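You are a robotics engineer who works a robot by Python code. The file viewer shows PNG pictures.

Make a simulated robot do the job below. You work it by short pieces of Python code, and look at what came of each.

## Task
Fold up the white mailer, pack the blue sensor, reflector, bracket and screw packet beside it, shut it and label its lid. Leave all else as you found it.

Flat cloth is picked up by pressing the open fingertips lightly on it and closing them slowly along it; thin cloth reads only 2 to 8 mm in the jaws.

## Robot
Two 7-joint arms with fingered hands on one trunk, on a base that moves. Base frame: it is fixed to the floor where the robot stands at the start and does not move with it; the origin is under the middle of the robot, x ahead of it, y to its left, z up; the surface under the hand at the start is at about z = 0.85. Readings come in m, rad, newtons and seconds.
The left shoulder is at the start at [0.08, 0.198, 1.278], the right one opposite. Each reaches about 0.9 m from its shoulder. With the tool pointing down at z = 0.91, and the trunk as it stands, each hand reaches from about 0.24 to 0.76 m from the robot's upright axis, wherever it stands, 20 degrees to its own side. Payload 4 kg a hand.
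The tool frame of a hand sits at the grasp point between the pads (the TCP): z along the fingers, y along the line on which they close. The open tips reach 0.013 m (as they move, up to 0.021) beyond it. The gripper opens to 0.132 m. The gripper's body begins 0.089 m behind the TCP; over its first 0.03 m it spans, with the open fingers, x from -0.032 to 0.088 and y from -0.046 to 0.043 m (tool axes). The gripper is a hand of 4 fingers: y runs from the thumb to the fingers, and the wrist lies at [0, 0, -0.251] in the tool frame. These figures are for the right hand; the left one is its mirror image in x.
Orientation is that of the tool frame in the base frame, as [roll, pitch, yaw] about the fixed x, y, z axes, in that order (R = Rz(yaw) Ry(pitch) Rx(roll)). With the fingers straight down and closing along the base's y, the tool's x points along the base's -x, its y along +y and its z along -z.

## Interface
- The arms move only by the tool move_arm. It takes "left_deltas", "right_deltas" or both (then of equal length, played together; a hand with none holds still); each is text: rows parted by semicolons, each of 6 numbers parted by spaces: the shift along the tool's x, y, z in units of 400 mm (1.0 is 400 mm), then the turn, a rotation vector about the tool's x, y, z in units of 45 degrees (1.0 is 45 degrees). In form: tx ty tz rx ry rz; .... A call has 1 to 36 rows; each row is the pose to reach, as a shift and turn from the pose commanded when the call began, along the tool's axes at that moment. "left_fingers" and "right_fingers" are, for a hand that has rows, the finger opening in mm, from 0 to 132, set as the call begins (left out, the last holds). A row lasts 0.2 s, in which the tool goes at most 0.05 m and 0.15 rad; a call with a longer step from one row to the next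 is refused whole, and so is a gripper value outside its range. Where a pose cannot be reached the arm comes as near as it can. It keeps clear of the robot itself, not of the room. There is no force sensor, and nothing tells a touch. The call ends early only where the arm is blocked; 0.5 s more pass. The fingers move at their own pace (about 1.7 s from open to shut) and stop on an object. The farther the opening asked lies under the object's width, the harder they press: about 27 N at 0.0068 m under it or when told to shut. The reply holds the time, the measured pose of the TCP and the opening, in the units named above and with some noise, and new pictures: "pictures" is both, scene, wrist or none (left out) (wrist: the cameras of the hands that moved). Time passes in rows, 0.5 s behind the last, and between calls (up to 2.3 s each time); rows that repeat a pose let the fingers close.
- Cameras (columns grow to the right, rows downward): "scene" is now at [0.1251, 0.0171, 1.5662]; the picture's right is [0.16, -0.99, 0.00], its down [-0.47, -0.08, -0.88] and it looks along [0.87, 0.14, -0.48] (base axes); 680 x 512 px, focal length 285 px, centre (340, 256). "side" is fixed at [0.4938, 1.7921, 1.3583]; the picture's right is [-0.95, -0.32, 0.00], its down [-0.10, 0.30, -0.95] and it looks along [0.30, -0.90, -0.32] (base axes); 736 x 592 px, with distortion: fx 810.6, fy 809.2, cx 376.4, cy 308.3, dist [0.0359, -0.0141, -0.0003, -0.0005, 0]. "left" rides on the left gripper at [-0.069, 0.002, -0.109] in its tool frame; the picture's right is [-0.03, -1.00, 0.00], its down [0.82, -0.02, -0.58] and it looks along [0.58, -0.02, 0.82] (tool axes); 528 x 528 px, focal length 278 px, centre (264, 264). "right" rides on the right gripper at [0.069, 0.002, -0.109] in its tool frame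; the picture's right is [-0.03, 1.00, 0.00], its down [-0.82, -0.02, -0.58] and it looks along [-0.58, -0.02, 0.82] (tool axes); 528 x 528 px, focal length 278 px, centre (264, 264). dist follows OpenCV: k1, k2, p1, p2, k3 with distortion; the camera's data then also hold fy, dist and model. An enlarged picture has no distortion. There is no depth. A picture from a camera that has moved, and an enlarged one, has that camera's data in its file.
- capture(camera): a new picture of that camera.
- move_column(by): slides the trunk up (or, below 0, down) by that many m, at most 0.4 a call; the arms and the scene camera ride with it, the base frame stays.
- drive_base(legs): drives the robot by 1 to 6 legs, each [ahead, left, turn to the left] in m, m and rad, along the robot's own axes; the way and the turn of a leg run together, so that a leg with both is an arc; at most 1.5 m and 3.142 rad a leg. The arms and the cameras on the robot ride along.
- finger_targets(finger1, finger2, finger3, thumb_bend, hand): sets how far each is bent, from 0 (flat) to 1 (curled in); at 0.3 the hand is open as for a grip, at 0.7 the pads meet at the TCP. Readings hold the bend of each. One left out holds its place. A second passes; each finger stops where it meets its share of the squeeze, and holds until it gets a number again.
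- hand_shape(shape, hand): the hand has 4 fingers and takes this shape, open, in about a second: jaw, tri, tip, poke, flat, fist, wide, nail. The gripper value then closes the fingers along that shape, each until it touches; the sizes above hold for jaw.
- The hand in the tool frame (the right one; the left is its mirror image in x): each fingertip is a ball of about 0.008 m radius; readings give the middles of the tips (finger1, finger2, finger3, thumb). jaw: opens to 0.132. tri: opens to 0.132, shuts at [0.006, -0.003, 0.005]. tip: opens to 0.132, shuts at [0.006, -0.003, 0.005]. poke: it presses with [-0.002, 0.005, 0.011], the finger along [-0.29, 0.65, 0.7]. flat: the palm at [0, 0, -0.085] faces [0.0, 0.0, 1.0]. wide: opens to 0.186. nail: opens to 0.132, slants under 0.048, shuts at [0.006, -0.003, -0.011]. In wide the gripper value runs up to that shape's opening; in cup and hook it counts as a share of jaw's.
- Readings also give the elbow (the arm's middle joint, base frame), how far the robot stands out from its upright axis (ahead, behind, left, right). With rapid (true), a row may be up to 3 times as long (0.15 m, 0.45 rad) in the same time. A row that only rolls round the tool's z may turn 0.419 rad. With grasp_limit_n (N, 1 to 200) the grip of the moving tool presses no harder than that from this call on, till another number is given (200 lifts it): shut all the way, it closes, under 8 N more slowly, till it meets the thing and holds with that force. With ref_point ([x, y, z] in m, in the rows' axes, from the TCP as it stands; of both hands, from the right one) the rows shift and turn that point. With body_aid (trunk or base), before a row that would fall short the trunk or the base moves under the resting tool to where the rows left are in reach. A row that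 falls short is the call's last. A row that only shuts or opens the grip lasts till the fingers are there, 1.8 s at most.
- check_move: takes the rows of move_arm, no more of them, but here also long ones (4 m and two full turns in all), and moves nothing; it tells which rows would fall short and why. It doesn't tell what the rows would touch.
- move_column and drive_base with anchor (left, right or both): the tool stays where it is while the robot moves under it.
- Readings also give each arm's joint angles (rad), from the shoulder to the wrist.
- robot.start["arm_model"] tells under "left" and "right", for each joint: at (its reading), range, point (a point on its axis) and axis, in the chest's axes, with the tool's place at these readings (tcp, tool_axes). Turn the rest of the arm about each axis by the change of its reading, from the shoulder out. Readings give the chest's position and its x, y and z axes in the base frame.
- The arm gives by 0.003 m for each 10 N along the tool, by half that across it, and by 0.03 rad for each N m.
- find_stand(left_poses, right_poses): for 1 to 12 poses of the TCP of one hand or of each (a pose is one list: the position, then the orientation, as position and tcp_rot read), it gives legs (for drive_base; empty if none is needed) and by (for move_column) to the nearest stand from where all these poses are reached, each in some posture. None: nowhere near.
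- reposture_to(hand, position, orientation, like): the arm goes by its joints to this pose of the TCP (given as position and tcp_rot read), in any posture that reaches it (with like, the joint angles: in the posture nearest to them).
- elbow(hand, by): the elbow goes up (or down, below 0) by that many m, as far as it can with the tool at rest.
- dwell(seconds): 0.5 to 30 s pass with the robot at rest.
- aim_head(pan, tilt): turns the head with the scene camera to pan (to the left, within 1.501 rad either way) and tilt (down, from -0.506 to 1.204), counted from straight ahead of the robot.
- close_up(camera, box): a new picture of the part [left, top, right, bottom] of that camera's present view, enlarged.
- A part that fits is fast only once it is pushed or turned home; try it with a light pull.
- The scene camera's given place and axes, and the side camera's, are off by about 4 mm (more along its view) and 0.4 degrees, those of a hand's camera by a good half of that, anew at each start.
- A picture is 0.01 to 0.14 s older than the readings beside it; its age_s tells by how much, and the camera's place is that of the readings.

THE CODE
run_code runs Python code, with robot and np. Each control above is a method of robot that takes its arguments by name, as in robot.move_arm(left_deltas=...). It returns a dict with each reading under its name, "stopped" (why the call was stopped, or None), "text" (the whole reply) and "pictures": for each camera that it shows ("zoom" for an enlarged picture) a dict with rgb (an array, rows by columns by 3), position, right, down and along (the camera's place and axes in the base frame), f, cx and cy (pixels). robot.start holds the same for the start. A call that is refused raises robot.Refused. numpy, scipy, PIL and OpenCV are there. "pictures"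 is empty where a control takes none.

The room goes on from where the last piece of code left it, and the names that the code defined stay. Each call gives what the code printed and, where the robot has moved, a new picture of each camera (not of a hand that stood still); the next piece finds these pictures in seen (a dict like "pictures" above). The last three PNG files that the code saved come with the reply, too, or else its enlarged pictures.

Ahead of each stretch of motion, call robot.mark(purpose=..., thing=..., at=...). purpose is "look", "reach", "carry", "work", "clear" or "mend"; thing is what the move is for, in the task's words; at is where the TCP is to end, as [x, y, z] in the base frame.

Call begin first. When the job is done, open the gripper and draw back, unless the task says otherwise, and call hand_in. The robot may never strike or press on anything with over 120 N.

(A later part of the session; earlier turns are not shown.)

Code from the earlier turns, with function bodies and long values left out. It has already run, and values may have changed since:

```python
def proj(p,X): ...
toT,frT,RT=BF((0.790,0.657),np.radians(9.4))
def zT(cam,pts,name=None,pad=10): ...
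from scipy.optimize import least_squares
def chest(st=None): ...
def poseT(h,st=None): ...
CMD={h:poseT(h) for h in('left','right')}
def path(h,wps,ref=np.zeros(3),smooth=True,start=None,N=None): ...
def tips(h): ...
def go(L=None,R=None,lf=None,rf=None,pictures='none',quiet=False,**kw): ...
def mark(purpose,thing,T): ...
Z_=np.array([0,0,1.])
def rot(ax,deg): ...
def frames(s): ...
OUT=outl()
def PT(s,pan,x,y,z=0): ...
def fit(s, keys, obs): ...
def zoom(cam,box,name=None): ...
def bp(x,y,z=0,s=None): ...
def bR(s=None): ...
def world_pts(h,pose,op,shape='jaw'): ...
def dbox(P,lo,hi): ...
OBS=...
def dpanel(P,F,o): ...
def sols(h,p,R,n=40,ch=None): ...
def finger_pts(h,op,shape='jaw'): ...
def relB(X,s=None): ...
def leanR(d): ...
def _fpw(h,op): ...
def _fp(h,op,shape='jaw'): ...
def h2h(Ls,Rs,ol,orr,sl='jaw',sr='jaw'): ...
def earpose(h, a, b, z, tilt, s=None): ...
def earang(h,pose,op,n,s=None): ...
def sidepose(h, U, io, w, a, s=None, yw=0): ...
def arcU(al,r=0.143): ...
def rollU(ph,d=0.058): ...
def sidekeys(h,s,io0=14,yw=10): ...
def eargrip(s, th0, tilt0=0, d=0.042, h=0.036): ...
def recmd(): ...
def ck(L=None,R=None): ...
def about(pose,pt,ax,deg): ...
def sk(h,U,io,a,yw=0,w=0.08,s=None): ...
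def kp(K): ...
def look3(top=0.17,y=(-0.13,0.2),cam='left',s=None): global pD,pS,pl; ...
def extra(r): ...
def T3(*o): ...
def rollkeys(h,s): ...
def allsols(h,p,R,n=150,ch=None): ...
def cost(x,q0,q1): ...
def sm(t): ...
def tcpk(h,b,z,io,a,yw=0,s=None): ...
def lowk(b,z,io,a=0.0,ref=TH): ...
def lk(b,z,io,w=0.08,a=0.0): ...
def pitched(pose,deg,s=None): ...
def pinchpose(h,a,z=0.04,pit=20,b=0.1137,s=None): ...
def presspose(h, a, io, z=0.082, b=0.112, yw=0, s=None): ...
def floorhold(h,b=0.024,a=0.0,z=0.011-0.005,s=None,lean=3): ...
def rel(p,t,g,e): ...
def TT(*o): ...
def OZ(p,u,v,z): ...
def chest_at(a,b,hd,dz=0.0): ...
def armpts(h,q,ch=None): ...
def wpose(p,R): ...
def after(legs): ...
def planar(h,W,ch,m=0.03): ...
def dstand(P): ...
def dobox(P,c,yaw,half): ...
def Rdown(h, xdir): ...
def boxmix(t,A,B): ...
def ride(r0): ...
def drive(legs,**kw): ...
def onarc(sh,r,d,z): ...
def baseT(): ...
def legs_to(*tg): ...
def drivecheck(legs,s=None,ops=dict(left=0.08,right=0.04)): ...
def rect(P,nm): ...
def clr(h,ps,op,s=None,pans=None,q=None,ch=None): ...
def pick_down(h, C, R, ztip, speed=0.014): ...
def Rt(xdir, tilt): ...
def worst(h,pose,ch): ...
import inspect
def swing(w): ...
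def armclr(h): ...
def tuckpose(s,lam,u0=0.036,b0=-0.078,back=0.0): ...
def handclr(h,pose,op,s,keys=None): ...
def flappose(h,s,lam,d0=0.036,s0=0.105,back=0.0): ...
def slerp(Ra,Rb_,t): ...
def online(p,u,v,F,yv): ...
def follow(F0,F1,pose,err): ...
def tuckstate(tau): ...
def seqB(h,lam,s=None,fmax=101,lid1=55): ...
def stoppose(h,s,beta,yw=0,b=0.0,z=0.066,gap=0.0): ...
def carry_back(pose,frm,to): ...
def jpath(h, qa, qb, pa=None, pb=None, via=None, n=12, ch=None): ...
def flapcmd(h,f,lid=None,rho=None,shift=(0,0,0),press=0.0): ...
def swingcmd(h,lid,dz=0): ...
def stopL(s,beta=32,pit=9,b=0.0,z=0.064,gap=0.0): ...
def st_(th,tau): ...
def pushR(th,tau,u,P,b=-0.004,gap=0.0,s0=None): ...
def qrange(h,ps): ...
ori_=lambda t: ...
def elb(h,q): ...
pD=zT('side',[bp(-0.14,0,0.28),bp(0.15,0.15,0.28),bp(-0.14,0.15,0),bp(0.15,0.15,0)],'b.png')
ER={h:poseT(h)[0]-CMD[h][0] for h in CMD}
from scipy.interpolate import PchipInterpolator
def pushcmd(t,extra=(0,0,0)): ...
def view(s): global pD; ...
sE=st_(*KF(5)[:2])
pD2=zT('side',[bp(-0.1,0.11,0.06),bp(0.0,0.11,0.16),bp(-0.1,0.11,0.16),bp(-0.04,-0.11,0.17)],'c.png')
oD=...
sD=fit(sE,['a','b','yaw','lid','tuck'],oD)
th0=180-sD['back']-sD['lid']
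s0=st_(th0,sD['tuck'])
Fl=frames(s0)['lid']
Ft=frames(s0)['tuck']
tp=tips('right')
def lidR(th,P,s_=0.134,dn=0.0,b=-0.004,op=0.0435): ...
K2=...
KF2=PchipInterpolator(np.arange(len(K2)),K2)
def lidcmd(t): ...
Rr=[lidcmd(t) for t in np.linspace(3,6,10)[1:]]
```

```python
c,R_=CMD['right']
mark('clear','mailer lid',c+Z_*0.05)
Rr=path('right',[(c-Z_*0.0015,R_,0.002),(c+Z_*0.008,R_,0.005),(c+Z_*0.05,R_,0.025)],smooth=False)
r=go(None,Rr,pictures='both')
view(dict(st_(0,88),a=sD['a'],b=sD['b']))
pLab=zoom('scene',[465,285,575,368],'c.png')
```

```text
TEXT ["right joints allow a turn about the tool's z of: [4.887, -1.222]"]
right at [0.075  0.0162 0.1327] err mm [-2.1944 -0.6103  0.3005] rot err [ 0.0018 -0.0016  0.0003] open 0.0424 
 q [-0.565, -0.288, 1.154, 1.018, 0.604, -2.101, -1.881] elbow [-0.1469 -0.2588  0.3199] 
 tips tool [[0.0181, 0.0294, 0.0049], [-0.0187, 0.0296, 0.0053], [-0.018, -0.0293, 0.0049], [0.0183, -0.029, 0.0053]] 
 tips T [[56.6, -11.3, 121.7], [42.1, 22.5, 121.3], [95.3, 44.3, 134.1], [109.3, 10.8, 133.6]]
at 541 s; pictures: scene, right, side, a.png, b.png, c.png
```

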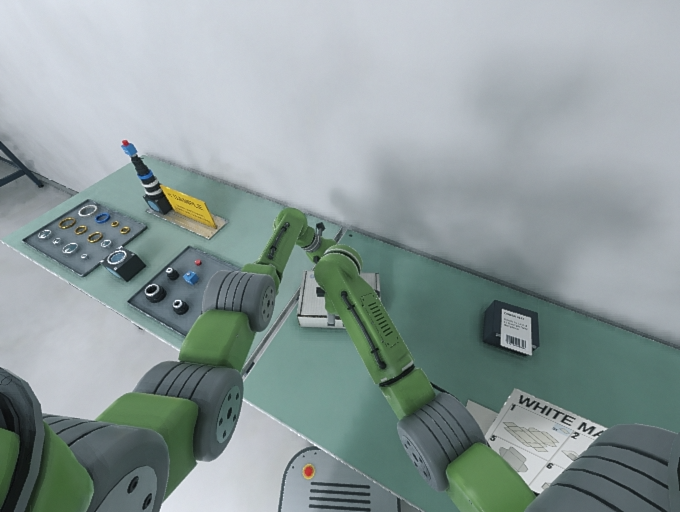

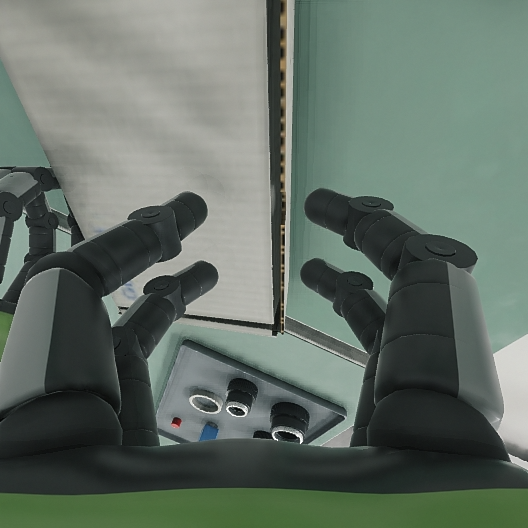

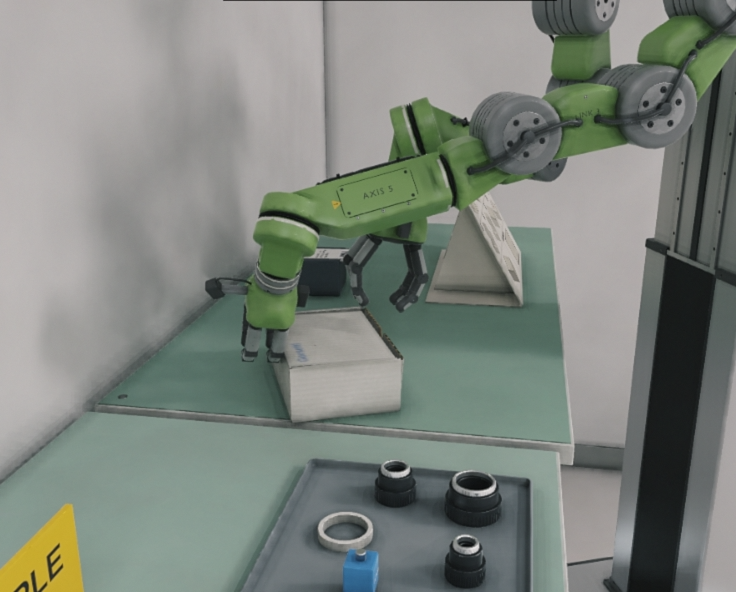

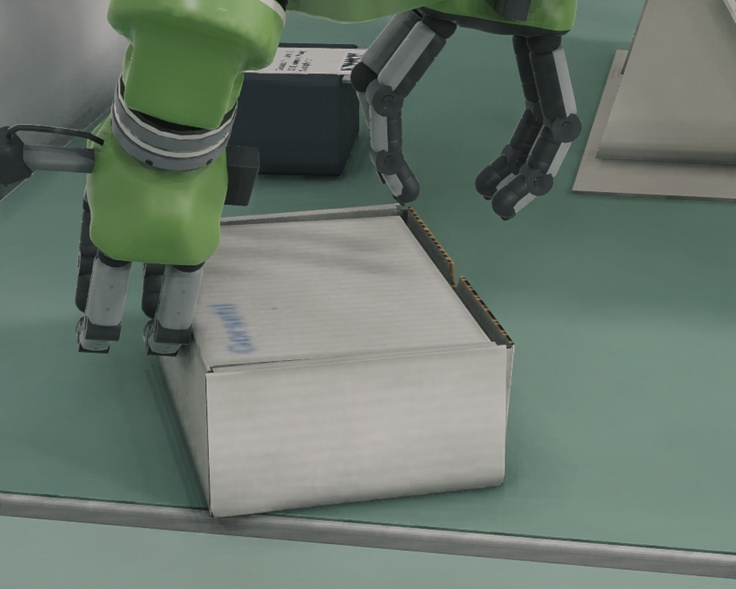

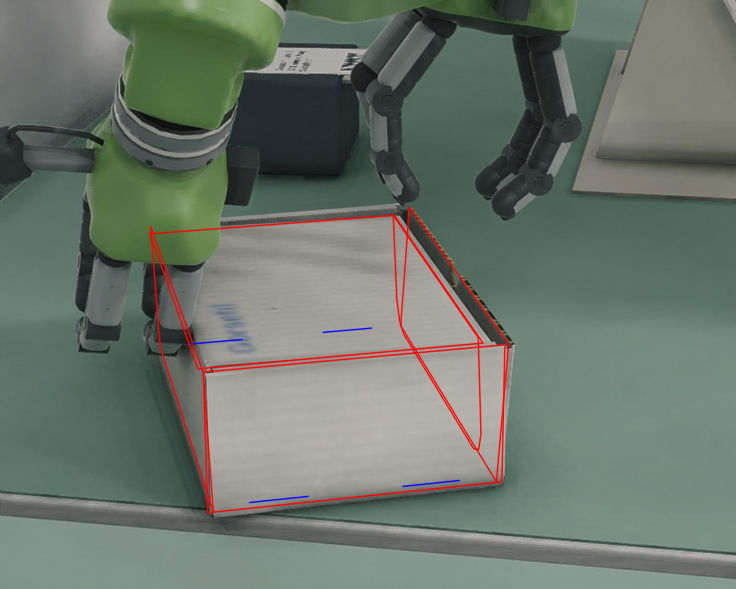

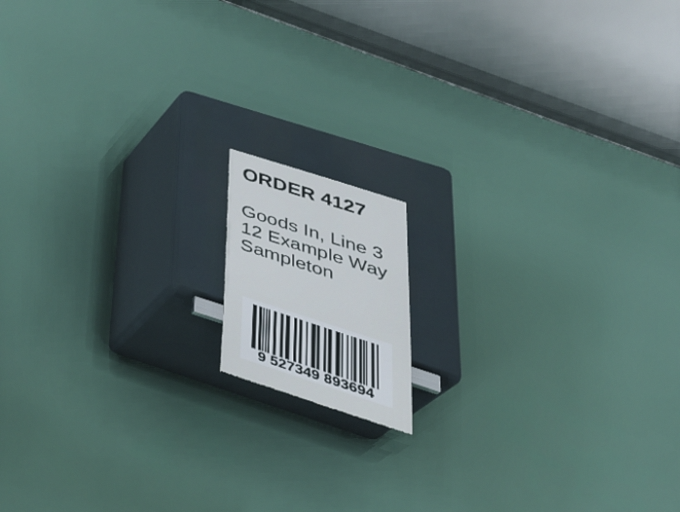

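```python
BX=dict(st_(-0.5,88))
Lb=rect([OZ(pLab,u,v,0.076) for u,v in[(229.5,149),(406,202),(412,434),(220.5,371.5)]],'label')
print('bar',OZ(pLab,193,312,0.075),OZ(pLab,440,392,0.075),OZ(pLab,196,296,0.075),'top corners',OZ(pLab,186,91,0.074),OZ(pLab,452,170,0.074),OZ(pLab,176,288,0.074))
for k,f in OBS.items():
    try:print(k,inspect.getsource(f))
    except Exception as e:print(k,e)
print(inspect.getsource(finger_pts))
pSt=zT('side',[[0.08,-0.36,0],[-0.16,-0.36,0],[0,-0.36,0.27],[0.33,-0.38,0]],'a.png')
```

```text
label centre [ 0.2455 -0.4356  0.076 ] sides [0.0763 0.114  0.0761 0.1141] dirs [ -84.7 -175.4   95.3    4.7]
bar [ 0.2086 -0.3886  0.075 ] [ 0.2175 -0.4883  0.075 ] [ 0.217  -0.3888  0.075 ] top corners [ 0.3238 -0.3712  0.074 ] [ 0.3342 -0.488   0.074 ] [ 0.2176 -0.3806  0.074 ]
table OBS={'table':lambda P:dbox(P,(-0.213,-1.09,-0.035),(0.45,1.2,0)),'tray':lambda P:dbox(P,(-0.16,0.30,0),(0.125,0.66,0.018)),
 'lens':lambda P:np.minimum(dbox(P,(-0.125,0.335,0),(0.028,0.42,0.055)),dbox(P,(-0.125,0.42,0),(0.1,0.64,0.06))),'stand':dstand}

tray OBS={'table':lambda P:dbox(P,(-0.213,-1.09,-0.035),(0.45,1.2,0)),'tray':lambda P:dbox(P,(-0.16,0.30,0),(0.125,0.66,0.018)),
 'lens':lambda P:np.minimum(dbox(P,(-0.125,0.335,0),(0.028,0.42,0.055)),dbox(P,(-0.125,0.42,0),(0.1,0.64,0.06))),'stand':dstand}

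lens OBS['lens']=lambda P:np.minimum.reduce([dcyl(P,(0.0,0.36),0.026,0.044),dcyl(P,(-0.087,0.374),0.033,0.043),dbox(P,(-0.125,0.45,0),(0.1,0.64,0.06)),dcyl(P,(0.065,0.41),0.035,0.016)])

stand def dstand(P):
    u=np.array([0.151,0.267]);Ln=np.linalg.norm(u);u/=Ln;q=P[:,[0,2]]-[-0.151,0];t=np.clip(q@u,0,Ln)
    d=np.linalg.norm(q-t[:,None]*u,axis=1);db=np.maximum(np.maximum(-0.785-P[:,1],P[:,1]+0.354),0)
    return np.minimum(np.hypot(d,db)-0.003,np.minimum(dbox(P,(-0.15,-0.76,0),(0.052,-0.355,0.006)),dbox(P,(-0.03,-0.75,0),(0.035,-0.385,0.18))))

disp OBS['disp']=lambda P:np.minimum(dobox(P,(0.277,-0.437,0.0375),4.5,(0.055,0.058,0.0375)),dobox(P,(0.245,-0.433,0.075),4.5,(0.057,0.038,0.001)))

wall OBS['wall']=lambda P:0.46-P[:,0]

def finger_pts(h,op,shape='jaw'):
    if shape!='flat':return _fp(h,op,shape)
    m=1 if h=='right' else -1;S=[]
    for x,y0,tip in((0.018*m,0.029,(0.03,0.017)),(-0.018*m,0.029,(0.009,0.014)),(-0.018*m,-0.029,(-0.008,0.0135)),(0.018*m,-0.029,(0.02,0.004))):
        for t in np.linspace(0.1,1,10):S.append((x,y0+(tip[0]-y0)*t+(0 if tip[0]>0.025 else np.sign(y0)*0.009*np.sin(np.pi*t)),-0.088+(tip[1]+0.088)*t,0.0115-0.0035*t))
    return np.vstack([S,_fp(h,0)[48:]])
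at 541 s; pictures: a.png
```

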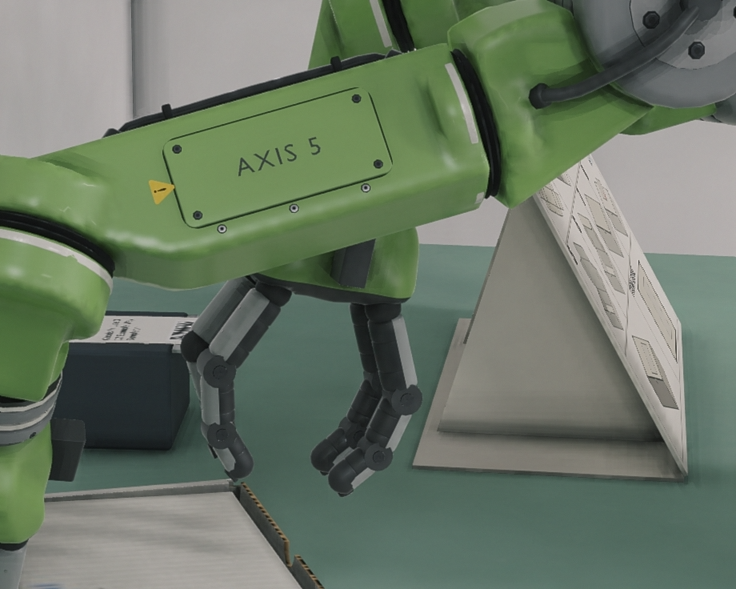

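```python
LAX=4.7;Lc=np.array([0.2455,-0.4356,0.076])
def labframe(c,yaw,alpha=0.0):
    # origin: middle of the near (barcode) edge; x toward the far end; alpha: near end up, about the far edge
    R=rot(Z_,yaw);far=np.array(c)+R[:,0]*0.057;R2=rot(R[:,1],alpha)@R;return far-R2[:,0]*0.114,R2
def labgrip(h,LF,psi,cam,xi=0.012,eta=0.006,pit=0.0,back=0.0):
    o,R=LF;R=rot(R[:,1],pit)@R;z=R@[np.cos(np.radians(psi)),np.sin(np.radians(psi)),0];lf=np.cross(R[:,2],z)
    x=lf*(1 if cam=='left' else -1)*(1 if h=='right' else -1);Rh=np.stack([x,np.cross(z,x),z],1)
    return o+LF[1]@[xi,eta,0]-lf*0.018-z*(0.005+back),Rh
OBS['disp']=lambda P:np.minimum(dobox(P,(0.2745,-0.4345,0.037),4.7,(0.054,0.059,0.037)),dobox(P,(0.2175,-0.438,0.0735),4.7,(0.0045,0.05,0.0015)))
LF0=labframe(Lc,LAX);tgtL=bp(0.0048,-0.027,0.0797)
def evalp(h,ps,op,ch=None):
    out=[]
    for q in sols(h,*ps,n=14,ch=ch):
        A,ra=armpts(h,q,ch);P,r_=world_pts(h,ps,op);F=frames(BX)
        out.append((q.tolist(),{k:int(1000*min((f(A)-ra).min(),(f(P)-r_).min())) for k,f in OBS.items() if min((f(A)-ra).min(),(f(P)-r_).min())<0.05},int(1000*min((dpanel(P,F[k],OUT[k])-r_).min() for k in('lid','front','gL','gR')))))
    return out
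for h,psi,dz in[('right',-45,0),('right',-55,0),('right',-65,0),('left',-38,-0.06)]:
    b_=baseT();ch=chest_at(*b_,dz)
    for cam in('left','right'):
        print(h,psi,cam)
        for o in evalp(h,labgrip(h,LF0,psi,cam,pit=6),0.024,ch):print('   grasp',o)
        for o in evalp(h,labgrip(h,labframe(tgtL,BX['yaw'],30),psi,cam),0.002,ch):print('   lay',o)
```

```text
right -45 left
   grasp ([0.1, -0.77, 1.36, 0.27, 0.87, 1.3, -1.24], {'table': 17, 'stand': 7, 'disp': 13}, 168)
   grasp ([0.11, -0.65, 0.8, 0.94, -1.45, -1.22, 2.35], {'table': 17, 'stand': 2, 'disp': 13}, 168)
   lay ([-0.91, 0.15, 1.01, 0.05, 1.32, 1.99, -2.22], {}, 18)
   lay ([-0.91, 0.13, 0.78, 0.45, -0.47, -2.08, 2.15], {}, 18)
right -45 right
   grasp ([0.1, -0.09, -0.4, 1.73, 1.12, 1.19, 1.52], {'table': 17, 'stand': 0, 'disp': 13}, 168)
   grasp ([0.1, -0.66, 0.81, 0.93, -1.45, -1.22, -0.79], {'table': 17, 'stand': 0, 'disp': 13}, 168)
   lay ([-0.91, 0.54, -0.28, 1.3, 1.17, 2.19, 0.49], {}, 18)
   lay ([-0.91, 0.13, 0.87, 0.32, -0.48, -2.05, -0.97], {}, 18)
right -55 left
   grasp ([0.01, -0.59, 1.27, 0.19, 0.97, 1.55, -1.41], {'table': 16, 'stand': 22, 'disp': 13}, 124)
   grasp ([0.01, -0.52, 0.8, 0.8, -1.21, -1.52, 2.42], {'table': 16, 'stand': 16, 'disp': 13}, 124)
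   lay ([-0.91, 0.48, 0.47, 0.29, -0.35, -2.27, 2.38], {}, 14)
   lay ([-0.91, 0.47, 0.43, 0.36, 1.14, 2.28, -2.43], {}, 14)
right -55 right
   grasp ([0.01, -0.37, 0.4, 1.15, 1.07, 1.51, 1.42], {'table': 16, 'stand': 4, 'disp': 13}, 124)
   grasp ([0.01, -0.24, 0.12, 1.34, -1.18, -1.51, -0.88], {'table': 16, 'stand': 4, 'disp': 13}, 124)
   lay ([-0.91, 0.5, 0.29, 0.52, 1.11, 2.32, 0.64], {}, 14)
   lay ([-0.91, 0.63, -0.07, 0.82, -0.32, -2.36, -0.83], {}, 14)
right -65 left
   grasp ([-0.03, -0.21, 0.37, 1.02, -1.01, -1.78, 2.42], {'table': 15, 'stand': 21, 'disp': 13}, 84)
   grasp ([-0.03, -0.37, 0.86, 0.54, 1.01, 1.78, -1.69], {'table': 15, 'stand': 26, 'disp': 13}, 84)
right -65 right
   grasp ([-0.03, -0.26, 0.5, 0.91, 1.02, 1.78, 1.34], {'table': 15, 'stand': 13, 'disp': 13}, 84)
   grasp ([-0.03, -0.32, 0.68, 0.74, -1.01, -1.78, -0.64], {'table': 15, 'stand': 13, 'disp': 13}, 84)
left -38 left
   grasp ([-1.17, 0.61, -0.24, 0.89, 0.62, 0.32, 2.46], {'table': 17, 'stand': 0, 'disp': 13}, 199)
   grasp ([-1.17, 0.61, -0.24, 0.89, -2.36, -0.32, -0.52], {'table': 17, 'stand': 0, 'disp': 13}, 199)
   lay ([-0.18, -1.07, 1.64, 0.91, -2.34, 0.72, -0.98], {}, 19)
   lay ([-0.18, -0.92, 1.34, 1.18, 1.07, -0.81, 2.73], {}, 19)
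left -38 right
   grasp ([-1.17, 0.53, -0.07, 0.8, 0.6, 0.33, -0.66], {'table': 17, 'stand': 0, 'disp': 13}, 199)
   grasp ([-1.17, 0.62, -0.24, 0.89, -2.36, -0.33, 2.63], {'table': 17, 'stand': 0, 'disp': 13}, 199)
   lay ([-0.18, -0.91, 1.33, 1.19, 1.07, -0.81, -0.41], {}, 19)
   lay ([-0.18, -1.07, 1.63, 0.91, -2.34, 0.72, 2.17], {}, 19)
at 541 s; pictures: none, as the robot has not moved
```

```python
for nm,u,v,z in[('foot RL',413,467,0.003),('foot RR',460,320,0.003),('foot FL',688,479,0.003),('gusset rear',437,431,0.004),('gusset front',660,441,0.004)]:print(nm,OZ(pSt,u,v,z).round(4))
gb=OZ(pSt,437,431,0.004)[1];I4=np.eye(4);print('gusset top',online(pSt,510,207,I4,gb).round(4))
pS=zoom('scene',[440,370,640,512],'a.png')
```

```text
foot RL [ 0.0397 -0.3637  0.003 ]
foot RR [ 0.0428 -0.785   0.003 ]
foot FL [-0.1518 -0.3689  0.003 ]
gusset rear [ 0.0309 -0.4491  0.004 ]
gusset front [-0.1322 -0.4517  0.004 ]
gusset top [-0.0172 -0.4491  0.1738]
at 541 s; pictures: a.png
```

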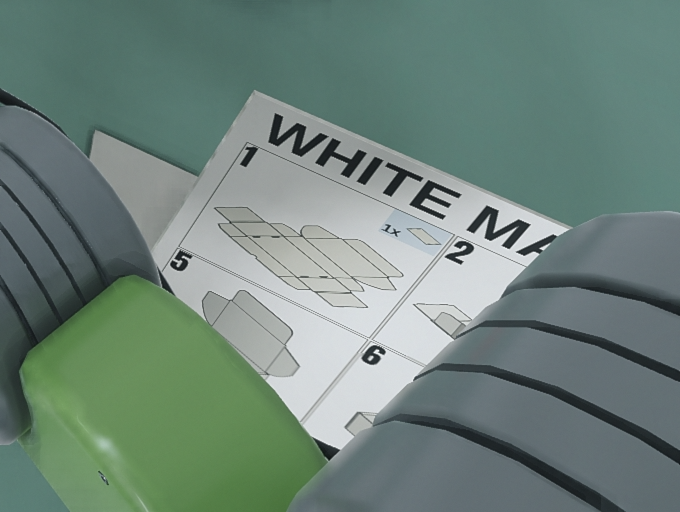

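```python
print(OZ(pS,255,91,0.266),OZ(pS,95,130,0.003))
def dstand2(P):
    u=np.array([0.151,0.267]);Ln=np.linalg.norm(u);u/=Ln;q=P[:,[0,2]]-[-0.151,0];t=np.clip(q@u,0,Ln)
    d=np.linalg.norm(q-t[:,None]*u,axis=1);db=np.maximum(np.maximum(-0.785-P[:,1],P[:,1]+0.357),0)
    w=np.maximum((P[:,0]-0.035+0.276*P[:,2])*0.964,0);w2=np.maximum(-(q@[u[1],-u[0]]),0);w3=np.maximum(np.maximum(P[:,1]+0.44,-0.75-P[:,1]),0);w4=np.maximum(P[:,2]-0.21,0)
    return np.minimum(np.hypot(d,db)-0.003,np.minimum(dbox(P,(-0.152,-0.785,0),(0.044,-0.358,0.004)),np.sqrt(w**2+w2**2+w3**2+w4**2)))
OBS['stand']=dstand2
for h,psi,dz in[('right',-45,0),('right',-52,0),('right',-58,0),('left',-38,-0.06),('left',-45,-0.06)]:
    b_=baseT();ch=chest_at(*b_,dz)
    for cam in('left','right'):
        ps=labgrip(h,LF0,psi,cam,pit=8);P,r_=world_pts(h,ps,0.024);d=OBS['stand'](P)-r_;i=d.argmin()
        W=ps[0]-0.251*ps[1][:,2]
        print(h,psi,cam,'hand',int(1000*d[i]),((P[i]-ps[0])@ps[1]).round(3),r_[i],'arm',worst(h,ps,ch))
```

```text
[ 0.0001 -0.369   0.266 ] [ 0.0394 -0.3694  0.003 ]
right -45 left hand 46 [ 0.     0.    -0.251] 0.058 arm 4..10(0.508)
right -45 right hand 28 [ 0.071  0.    -0.111] 0.019 arm 4..10(0.508)
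right -52 left hand 59 [-0.018 -0.025 -0.122] 0.015 arm 13..22(0.522)
right -52 right hand 37 [ 0.071  0.    -0.111] 0.019 arm 13..22(0.522)
right -58 left hand 63 [-0.018 -0.025 -0.122] 0.015 arm 18..29(0.537)
right -58 right hand 49 [ 0.071 -0.    -0.111] 0.019 arm 18..29(0.537)
left -38 left hand 17 [ 0.    -0.    -0.251] 0.058 arm 18..18(0.619)
left -38 right hand 17 [-0.     0.    -0.251] 0.058 arm 18..18(0.619)
left -45 left hand 46 [-0.    -0.    -0.251] 0.058 arm 48..48(0.617)
left -45 right hand 28 [-0.071 -0.    -0.111] 0.019 arm 48..48(0.617)
at 541 s; pictures: none, as the robot has not moved
```

```python
PSI=-53;PIT=7
gp=labgrip('right',LF0,PSI,'right',pit=PIT);pre=labgrip('right',LF0,PSI,'right',pit=PIT,back=0.04)
cR,RR=CMD['right'];ER['right']=np.array([-0.002,-0.001,0.002])
Rr=path('right',[((0.10,-0.09,0.15),slerp(RR,pre[1],0.25),0.045),((0.145,-0.26,0.125),slerp(RR,pre[1],0.7),0.045),(pre[0]-pre[1][:,2]*0.03+Z_*0.006,pre[1],0.035),(pre[0]-ER['right'],pre[1],0.02)])
QR=clr('right',Rr,0.03);print(QR[::2,:7].round(2));print([worst('right',p_,chest()) for p_ in Rr[6::2]])
cL,RL=CMD['left'];aA=bR(BX)[:,0]
L=path('left',[(cL+aA*0.008+Z_*0.015,RL,0.012),(cL+aA*0.002+Z_*0.06,RL,0.03),(cL-aA*0.03+Z_*0.10,RL,0.03)])
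QL=clr('left',L,0.005);h2h(L,Rr,0.005,0.03);ck(L,Rr)
```

```text
right 15 rows, ik err 0.0001 q2 min -0.7 end [-0.14 -0.52  0.6   1.08 -1.08 -1.64 -0.77] {'table': '17@14', 'disp': '32@14', 'arm-table': '40@14', 'arm-stand': '35@14'}
[[-0.57 -0.38  1.18  1.11  0.49 -2.1  -1.83]
 [-0.59 -0.57  1.18  1.3   0.24 -2.06 -1.75]
 [-0.59 -0.67  1.1   1.4  -0.04 -1.97 -1.65]
 [-0.56 -0.7   1.    1.41 -0.31 -1.87 -1.51]
 [-0.51 -0.7   0.89  1.36 -0.55 -1.81 -1.3 ]
 [-0.43 -0.68  0.78  1.29 -0.75 -1.8  -1.04]
 [-0.29 -0.58  0.64  1.15 -0.93 -1.81 -0.76]
 [-0.14 -0.52  0.6   1.08 -1.08 -1.64 -0.77]]
['88..125(0.393)', '80..115(0.421)', '71..93(0.455)', '49..66(0.501)', '31..45(0.520)']
left 5 rows, ik err 0.0001 q2 min 0.3 end [-0.07  0.3   1.17  0.09  1.06 -1.67  2.04] {'back': '9@0', 'lid': '10@0', 'fL': '38@0'}
hand to hand 108 @ 0
15 rows: every row is in reach
at 541 s; pictures: scene, side
```

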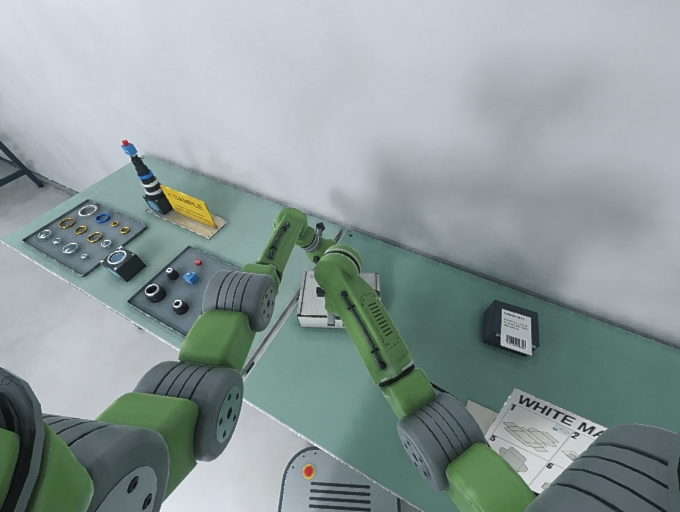

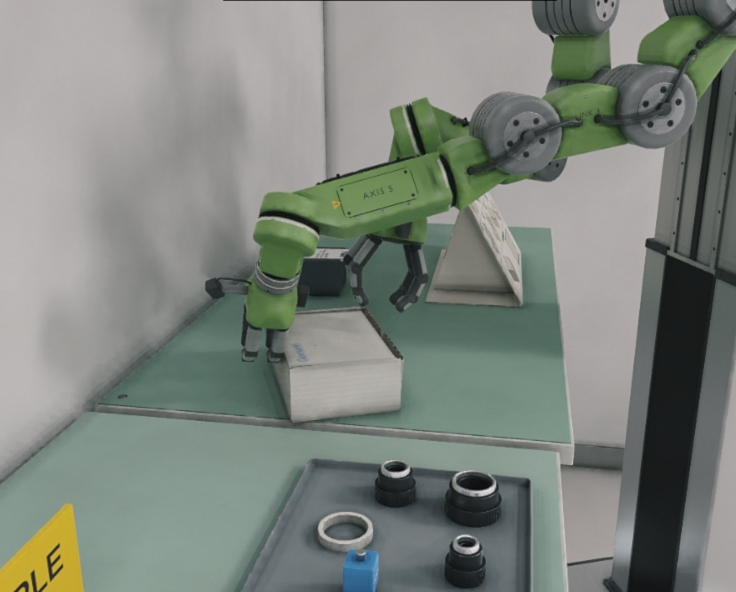

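```python
mark('reach','label',gp[0])
r=go(L,Rr,rf=30,pictures='both');armclr('right')
pz=zoom('right',[130,60,400,330],'a.png')
pD=zT('side',[[0.12,-0.40,0.0],[0.34,-0.38,0.0],[0.12,-0.40,0.15],[0.34,-0.45,0.13]],'b.png')
```

```text
TEXT ["left joints allow a turn about the tool's z of: [5.411, -0.873]", "right joints allow a turn about the tool's z of: [3.84, -2.443]"]
left at [0.2186 0.0787 0.172 ] err mm [-0.9289 -3.5042 -0.0077] rot err [-0.0002 -0.0022 -0.0003] open 0.004 
 q [-0.08, 0.255, 1.031, 0.387, 1.105, -1.789, 2.162] elbow [-0.1615  0.0907  0.3908] 
 tips tool [[-0.018, 0.0106, 0.005], [0.018, 0.0106, 0.0052], [0.018, -0.0092, 0.0057], [-0.0186, -0.0102, 0.0057]] 
 tips T [[233.9, 92.0, 165.1], [201.3, 78.1, 159.2], [206.4, 61.8, 169.2], [240.0, 75.0, 175.5]]
right at [ 0.1552 -0.4108  0.0811] err mm [-3.8972 -0.1056  2.0476] rot err [-0.0031 -0.0048 -0.0013] open 0.0297 
 q [-0.14, -0.546, 0.614, 1.084, -1.087, -1.649, -0.756] elbow [-0.2388 -0.3634  0.2543] 
 tips tool [[0.0186, 0.0223, 0.0045], [-0.0178, 0.0228, 0.0046], [-0.0174, -0.0229, 0.0047], [0.0174, -0.0226, 0.0045]] 
 tips T [[141.8, -426.8, 60.4], [168.8, -402.7, 56.4], [173.9, -402.4, 101.9], [147.9, -425.4, 104.9]]
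arm-stand mm 33.0 trunk [-0.824, 0.016]
at 545 s; pictures: scene, right, left, side, a.png, b.png
```

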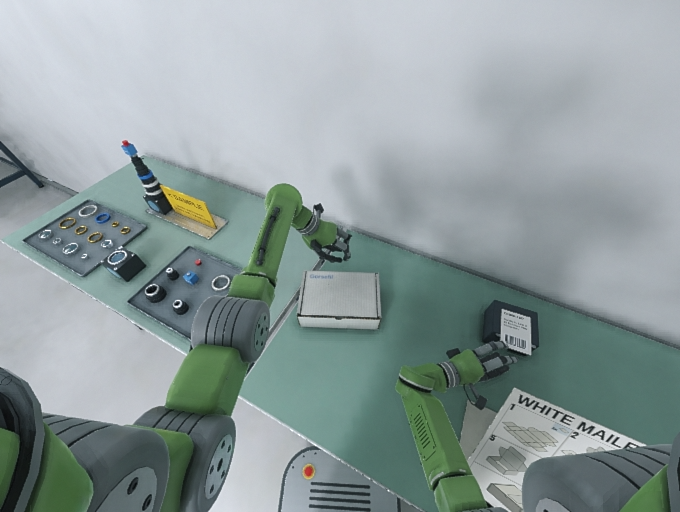

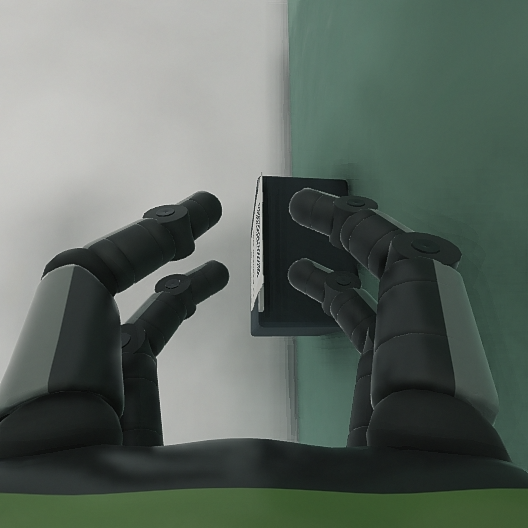

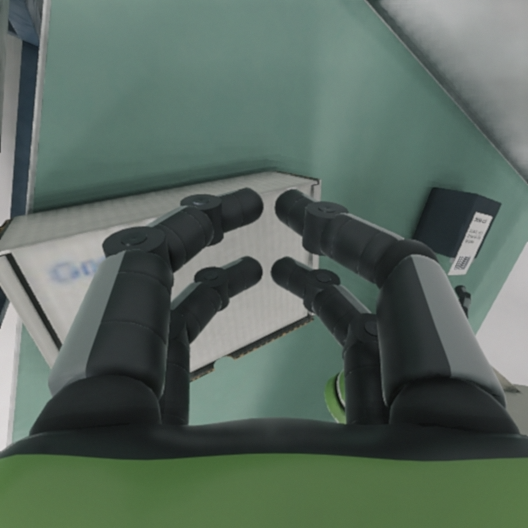

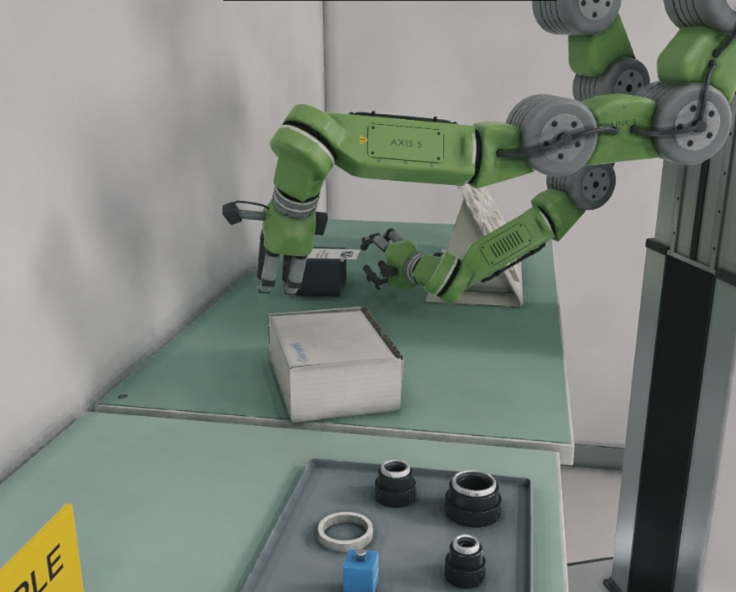

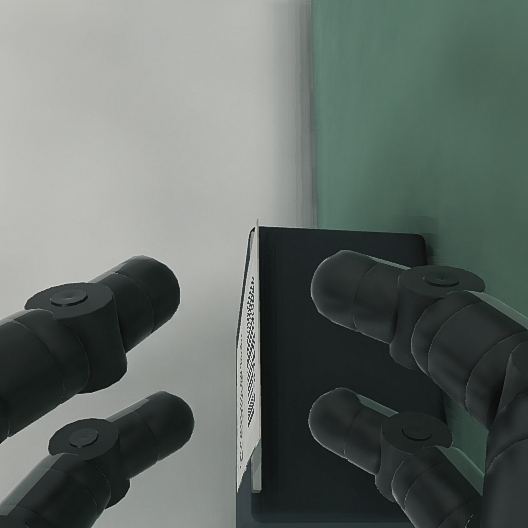

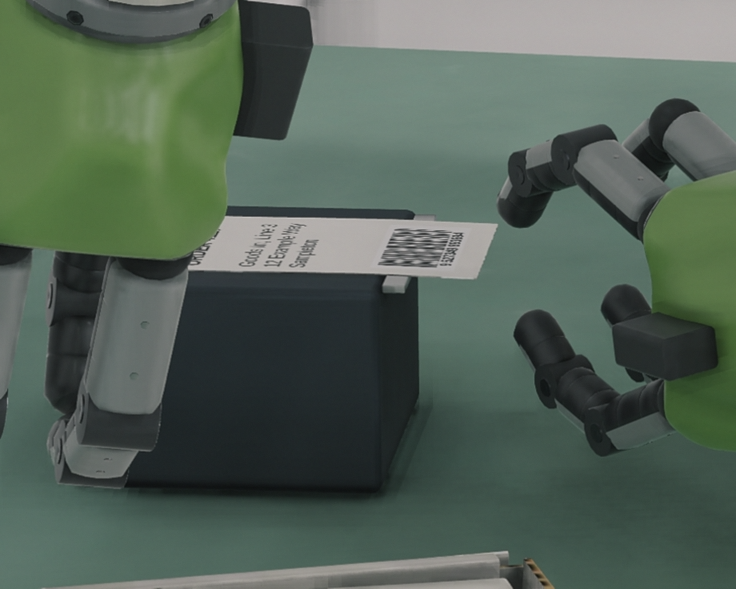

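```python
def labpts(o,R):return {'NL':o+R@[0,0.038,0],'NR':o+R@[0,-0.038,0],'FL':o+R@[0.114,0.038,0],'FR':o+R@[0.114,-0.038,0]}
def f_(v):
    R=rot(Z_,v[3]);Pq=labpts(v[:3]/1000,R)
    return np.r_[np.concatenate([proj(pz,frT(Pq[k]))-np.array(uv) for k,uv in[('NL',(260,437)),('NR',(258,219)),('FL',(237,492))]]),(v[3]-4.7)*3]
s_=least_squares(f_,np.r_[LF0[0]*1000,4.7]);print(s_.x.round(1),s_.fun.round(1),(LF0[0]*1000).round(1))
for k,uv in[('NL',((220.5,371.5),(260,437),(478,280))),('NR',((412,434),(258,219),(498,223)))]:
    print(k,TT((pLab,*uv[0]),(pz,*uv[1])).round(4),TT((pLab,*uv[0]),(pD,*uv[2])).round(4))
```

```text
[ 194.8 -437.6   77.5    4.8] [-0.3  0.2 -0.6 -0.1  1.3 -0.1  0.2] [ 188.7 -440.3   76. ]
NL [ 0.1837 -0.4     0.0785] [ 0.1865 -0.4031  0.074 ]
NR [ 0.1923 -0.475   0.0779] [ 0.193  -0.4786  0.0751]
at 545 s; pictures: none, as the robot has not moved
```

```python
LF0=(np.array([0.193,-0.4376,0.0773]),rot(Z_,4.7))
gp=labgrip('right',LF0,PSI,'right',xi=0.0115,eta=0.006,pit=PIT)
ER['right']=poseT('right')[0]-CMD['right'][0]
Rr=path('right',[(gp[0]-ER['right'],gp[1],0.012)]);clr('right',[(gp[0],gp[1])],0.018)
mark('reach','label',gp[0])
r=go(None,Rr,rf=18,pictures='both');armclr('right')
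pz=zoom('right',[130,60,400,330],'a.png')
pD=zT('side',[[0.12,-0.40,0.02],[0.28,-0.38,0.02],[0.12,-0.40,0.13],[0.28,-0.45,0.12]],'b.png')
pLab=zoom('scene',[465,295,565,370],'c.png')
```

```text
right 1 rows, ik err 0.0001 q2 min -0.49 end [ 0.02 -0.49  0.61  1.03 -1.22 -1.46 -0.84] {'table': '20@0', 'disp': '8@0', 'arm-table': '40@0', 'arm-stand': '17@0'}
TEXT ["right joints allow a turn about the tool's z of: [3.84, -2.269]"]
right at [ 0.1877 -0.4404  0.0802] err mm [-3.5337 -1.5663  2.829 ] rot err [-0.0031 -0.0048 -0.0013] open 0.0183 
 q [0.03, -0.492, 0.609, 1.038, -1.236, -1.449, -0.833] elbow [-0.2273 -0.3498  0.2536] 
 tips tool [[0.0174, 0.0174, 0.0047], [-0.0186, 0.0164, 0.0046], [-0.0181, -0.0173, 0.0043], [0.0175, -0.0163, 0.0053]] 
 tips T [[175.9, -455.7, 64.3], [202.6, -431.7, 61.8], [206.0, -431.4, 95.4], [180.1, -455.7, 97.7]]
arm-stand mm 16.0 trunk [-0.824, 0.016]
at 546 s; pictures: scene, right, side, a.png, b.png, c.png
```

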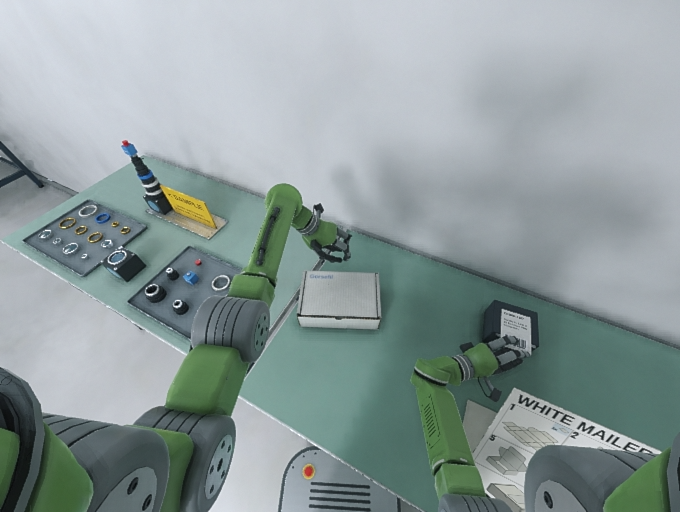

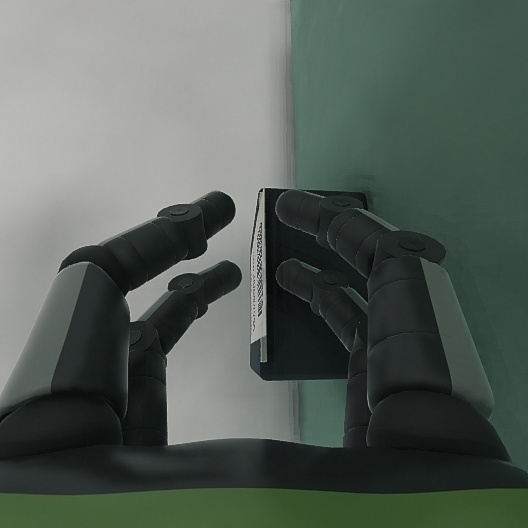

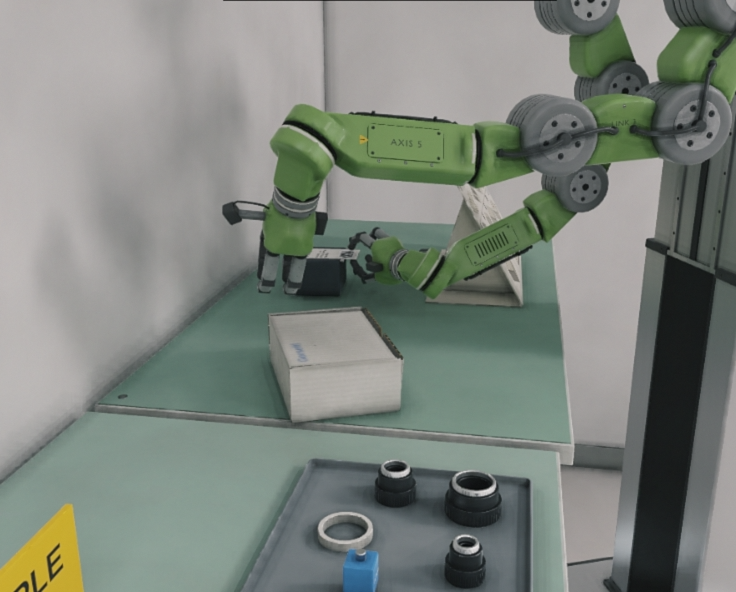

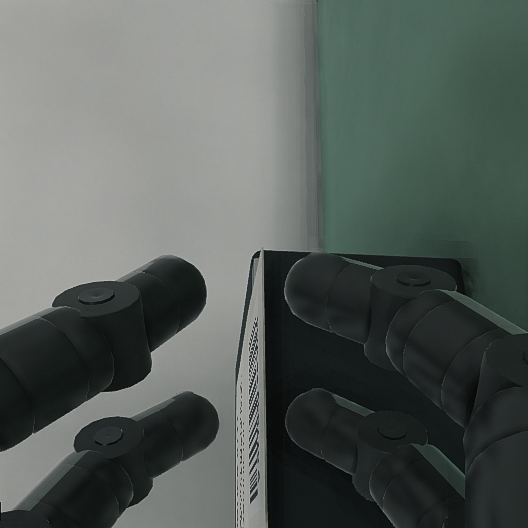

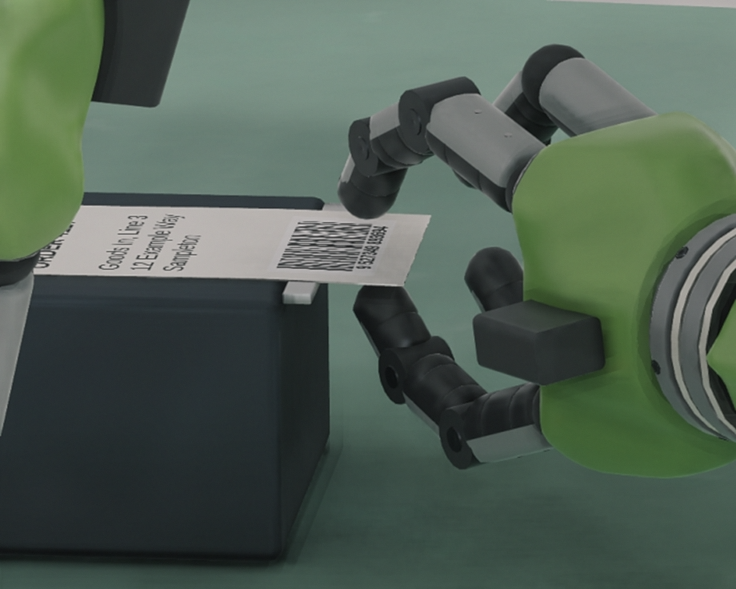

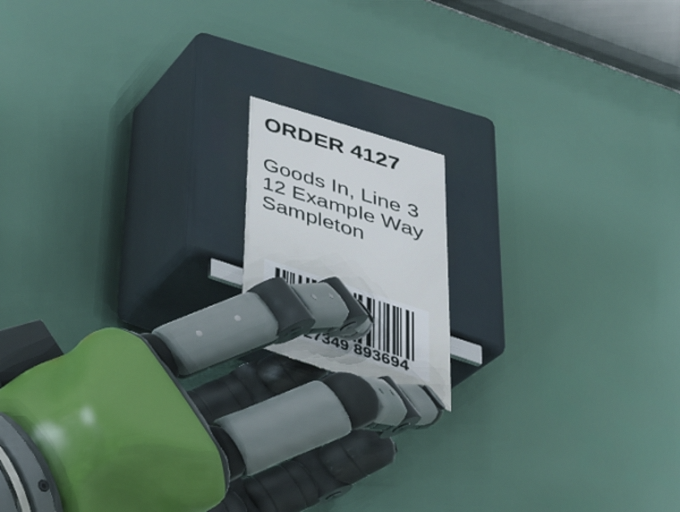

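```python
c,R_=CMD['right']
r=go(None,[(c-Z_*0.002,R_)]*6,rf=0,grasp_limit_n=15,pictures='both')
pz=zoom('right',[130,100,400,370],'a.png')
pD=zT('side',[[0.12,-0.40,0.02],[0.33,-0.38,0.02],[0.12,-0.40,0.13],[0.33,-0.45,0.12]],'b.png')
```

```text
TEXT ["right joints allow a turn about the tool's z of: [3.84, -2.269]"]
right at [ 0.1886 -0.4395  0.0777] err mm [-2.6798 -0.6941  2.329 ] rot err [-0.0018 -0.0063 -0.0013] open 0.0001 
 q [0.03, -0.483, 0.604, 1.031, -1.236, -1.452, -0.826] elbow [-0.226  -0.3486  0.2511] 
 tips tool [[0.0179, 0.0054, 0.0033], [-0.0187, 0.0049, 0.0037], [-0.0185, -0.006, 0.004], [0.018, -0.0048, 0.0036]] 
 tips T [[176.8, -453.9, 73.8], [204.3, -429.9, 70.8], [205.6, -430.1, 81.7], [178.1, -454.1, 83.9]]
at 548 s; pictures: scene, right, side, a.png, b.png
```

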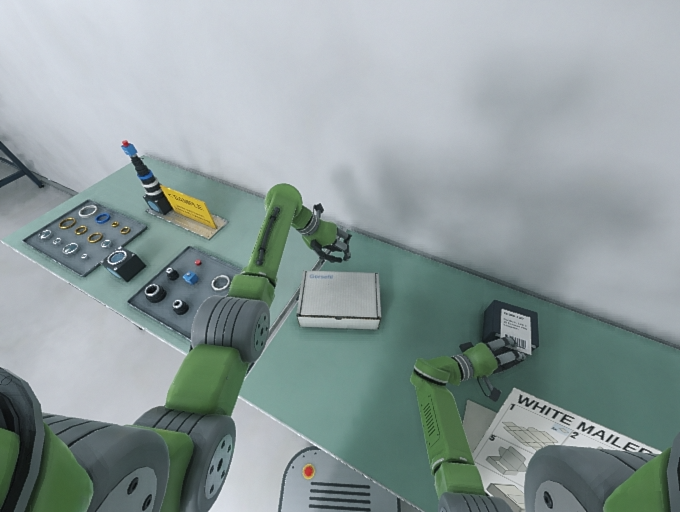

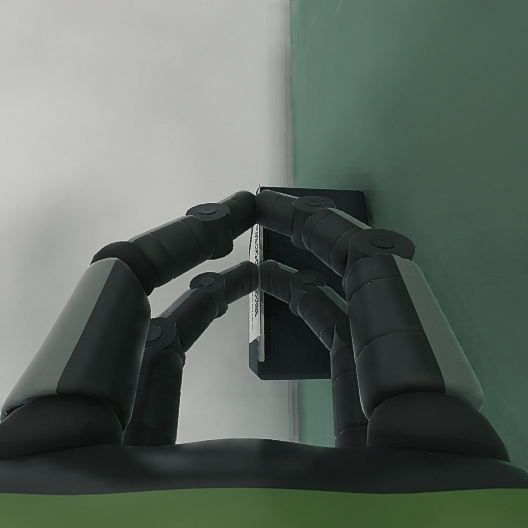

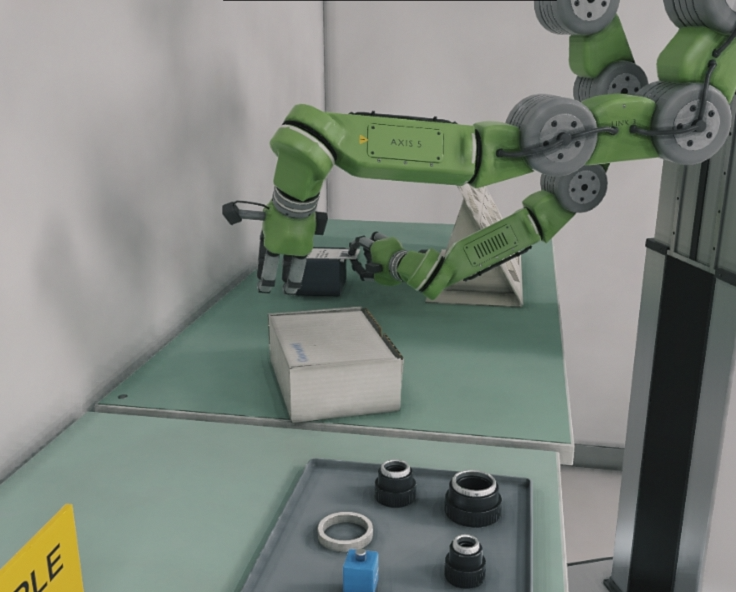

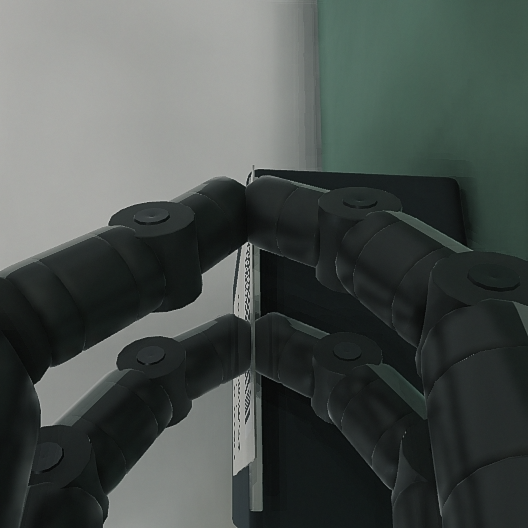

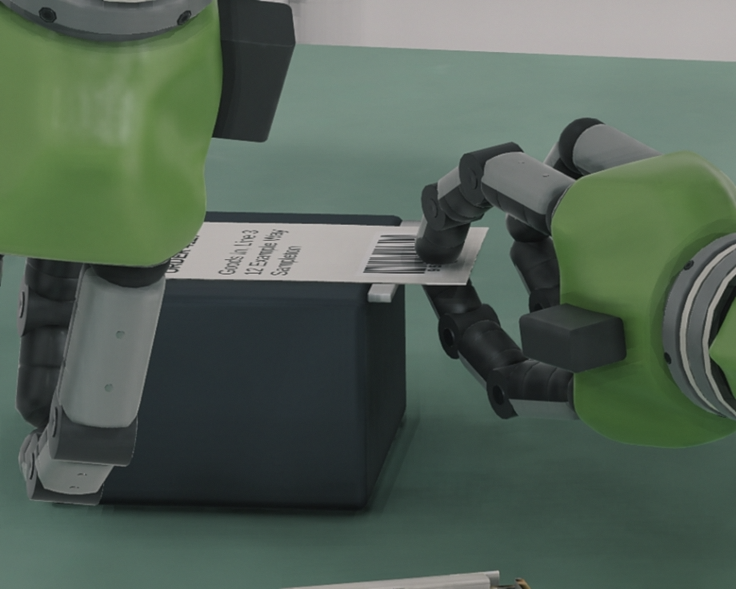

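```python
CP0=CMD['right'];ER['right']=poseT('right')[0]-CP0[0];pinT=np.array([-0.0185,0,0.004])
P0=poseT('right')[0]+CP0[1]@pinT;RL0=LF0[1];farE=LF0[0]+RL0[:,0]*0.114
def peel(al,lift=0.0,pull=0.0):
    Rr_=rot(RL0[:,1],al);pp=farE+Rr_@(P0-farE)+Z_*lift-RL0[:,0]*pull;R=rot(RL0[:,1],max(0,al-PIT*min(1,al/14)))@CP0[1]
    return pp-R@pinT-ER['right'],R
Rr=[peel(a,0,0.0003*a) for a in np.linspace(0,14,7)[1:]];clr('right',[(p+ER['right'],R) for p,R in Rr],0.002)
mark('work','label',Rr[-1][0])
r=go(None,Rr,pictures='both');armclr('right')
pD=zT('side',[[0.12,-0.40,0.02],[0.33,-0.38,0.02],[0.12,-0.40,0.15],[0.33,-0.45,0.14]],'b.png');pLab=zoom('scene',[465,285,565,360],'c.png')
```

```text
right 6 rows, ik err 0.0 q2 min -0.6 end [ 0.02 -0.6   0.73  1.14 -1.11 -1.44 -1.1 ] {'table': '28@0', 'disp': '1@0', 'arm-stand': '18@0'}
TEXT ["right joints allow a turn about the tool's z of: [4.189, -2.094]"]
right at [ 0.187  -0.4399  0.1052] err mm [-3.0666 -1.0405  3.1522] rot err [ 0.0018 -0.0016  0.0011] open 0.0001 
 q [0.035, -0.607, 0.737, 1.152, -1.119, -1.421, -1.1] elbow [-0.2399 -0.3537  0.263 ] 
 tips tool [[0.0179, 0.0054, 0.0033], [-0.0187, 0.0049, 0.0037], [-0.0185, -0.006, 0.004], [0.018, -0.0048, 0.0036]] 
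 tips T [[174.9, -454.4, 102.9], [201.7, -430.4, 96.3], [204.4, -430.5, 106.9], [177.4, -454.5, 112.8]]
arm-stand mm 19.0 trunk [-0.824, 0.016]
at 549 s; pictures: scene, right, side, b.png, c.png
```

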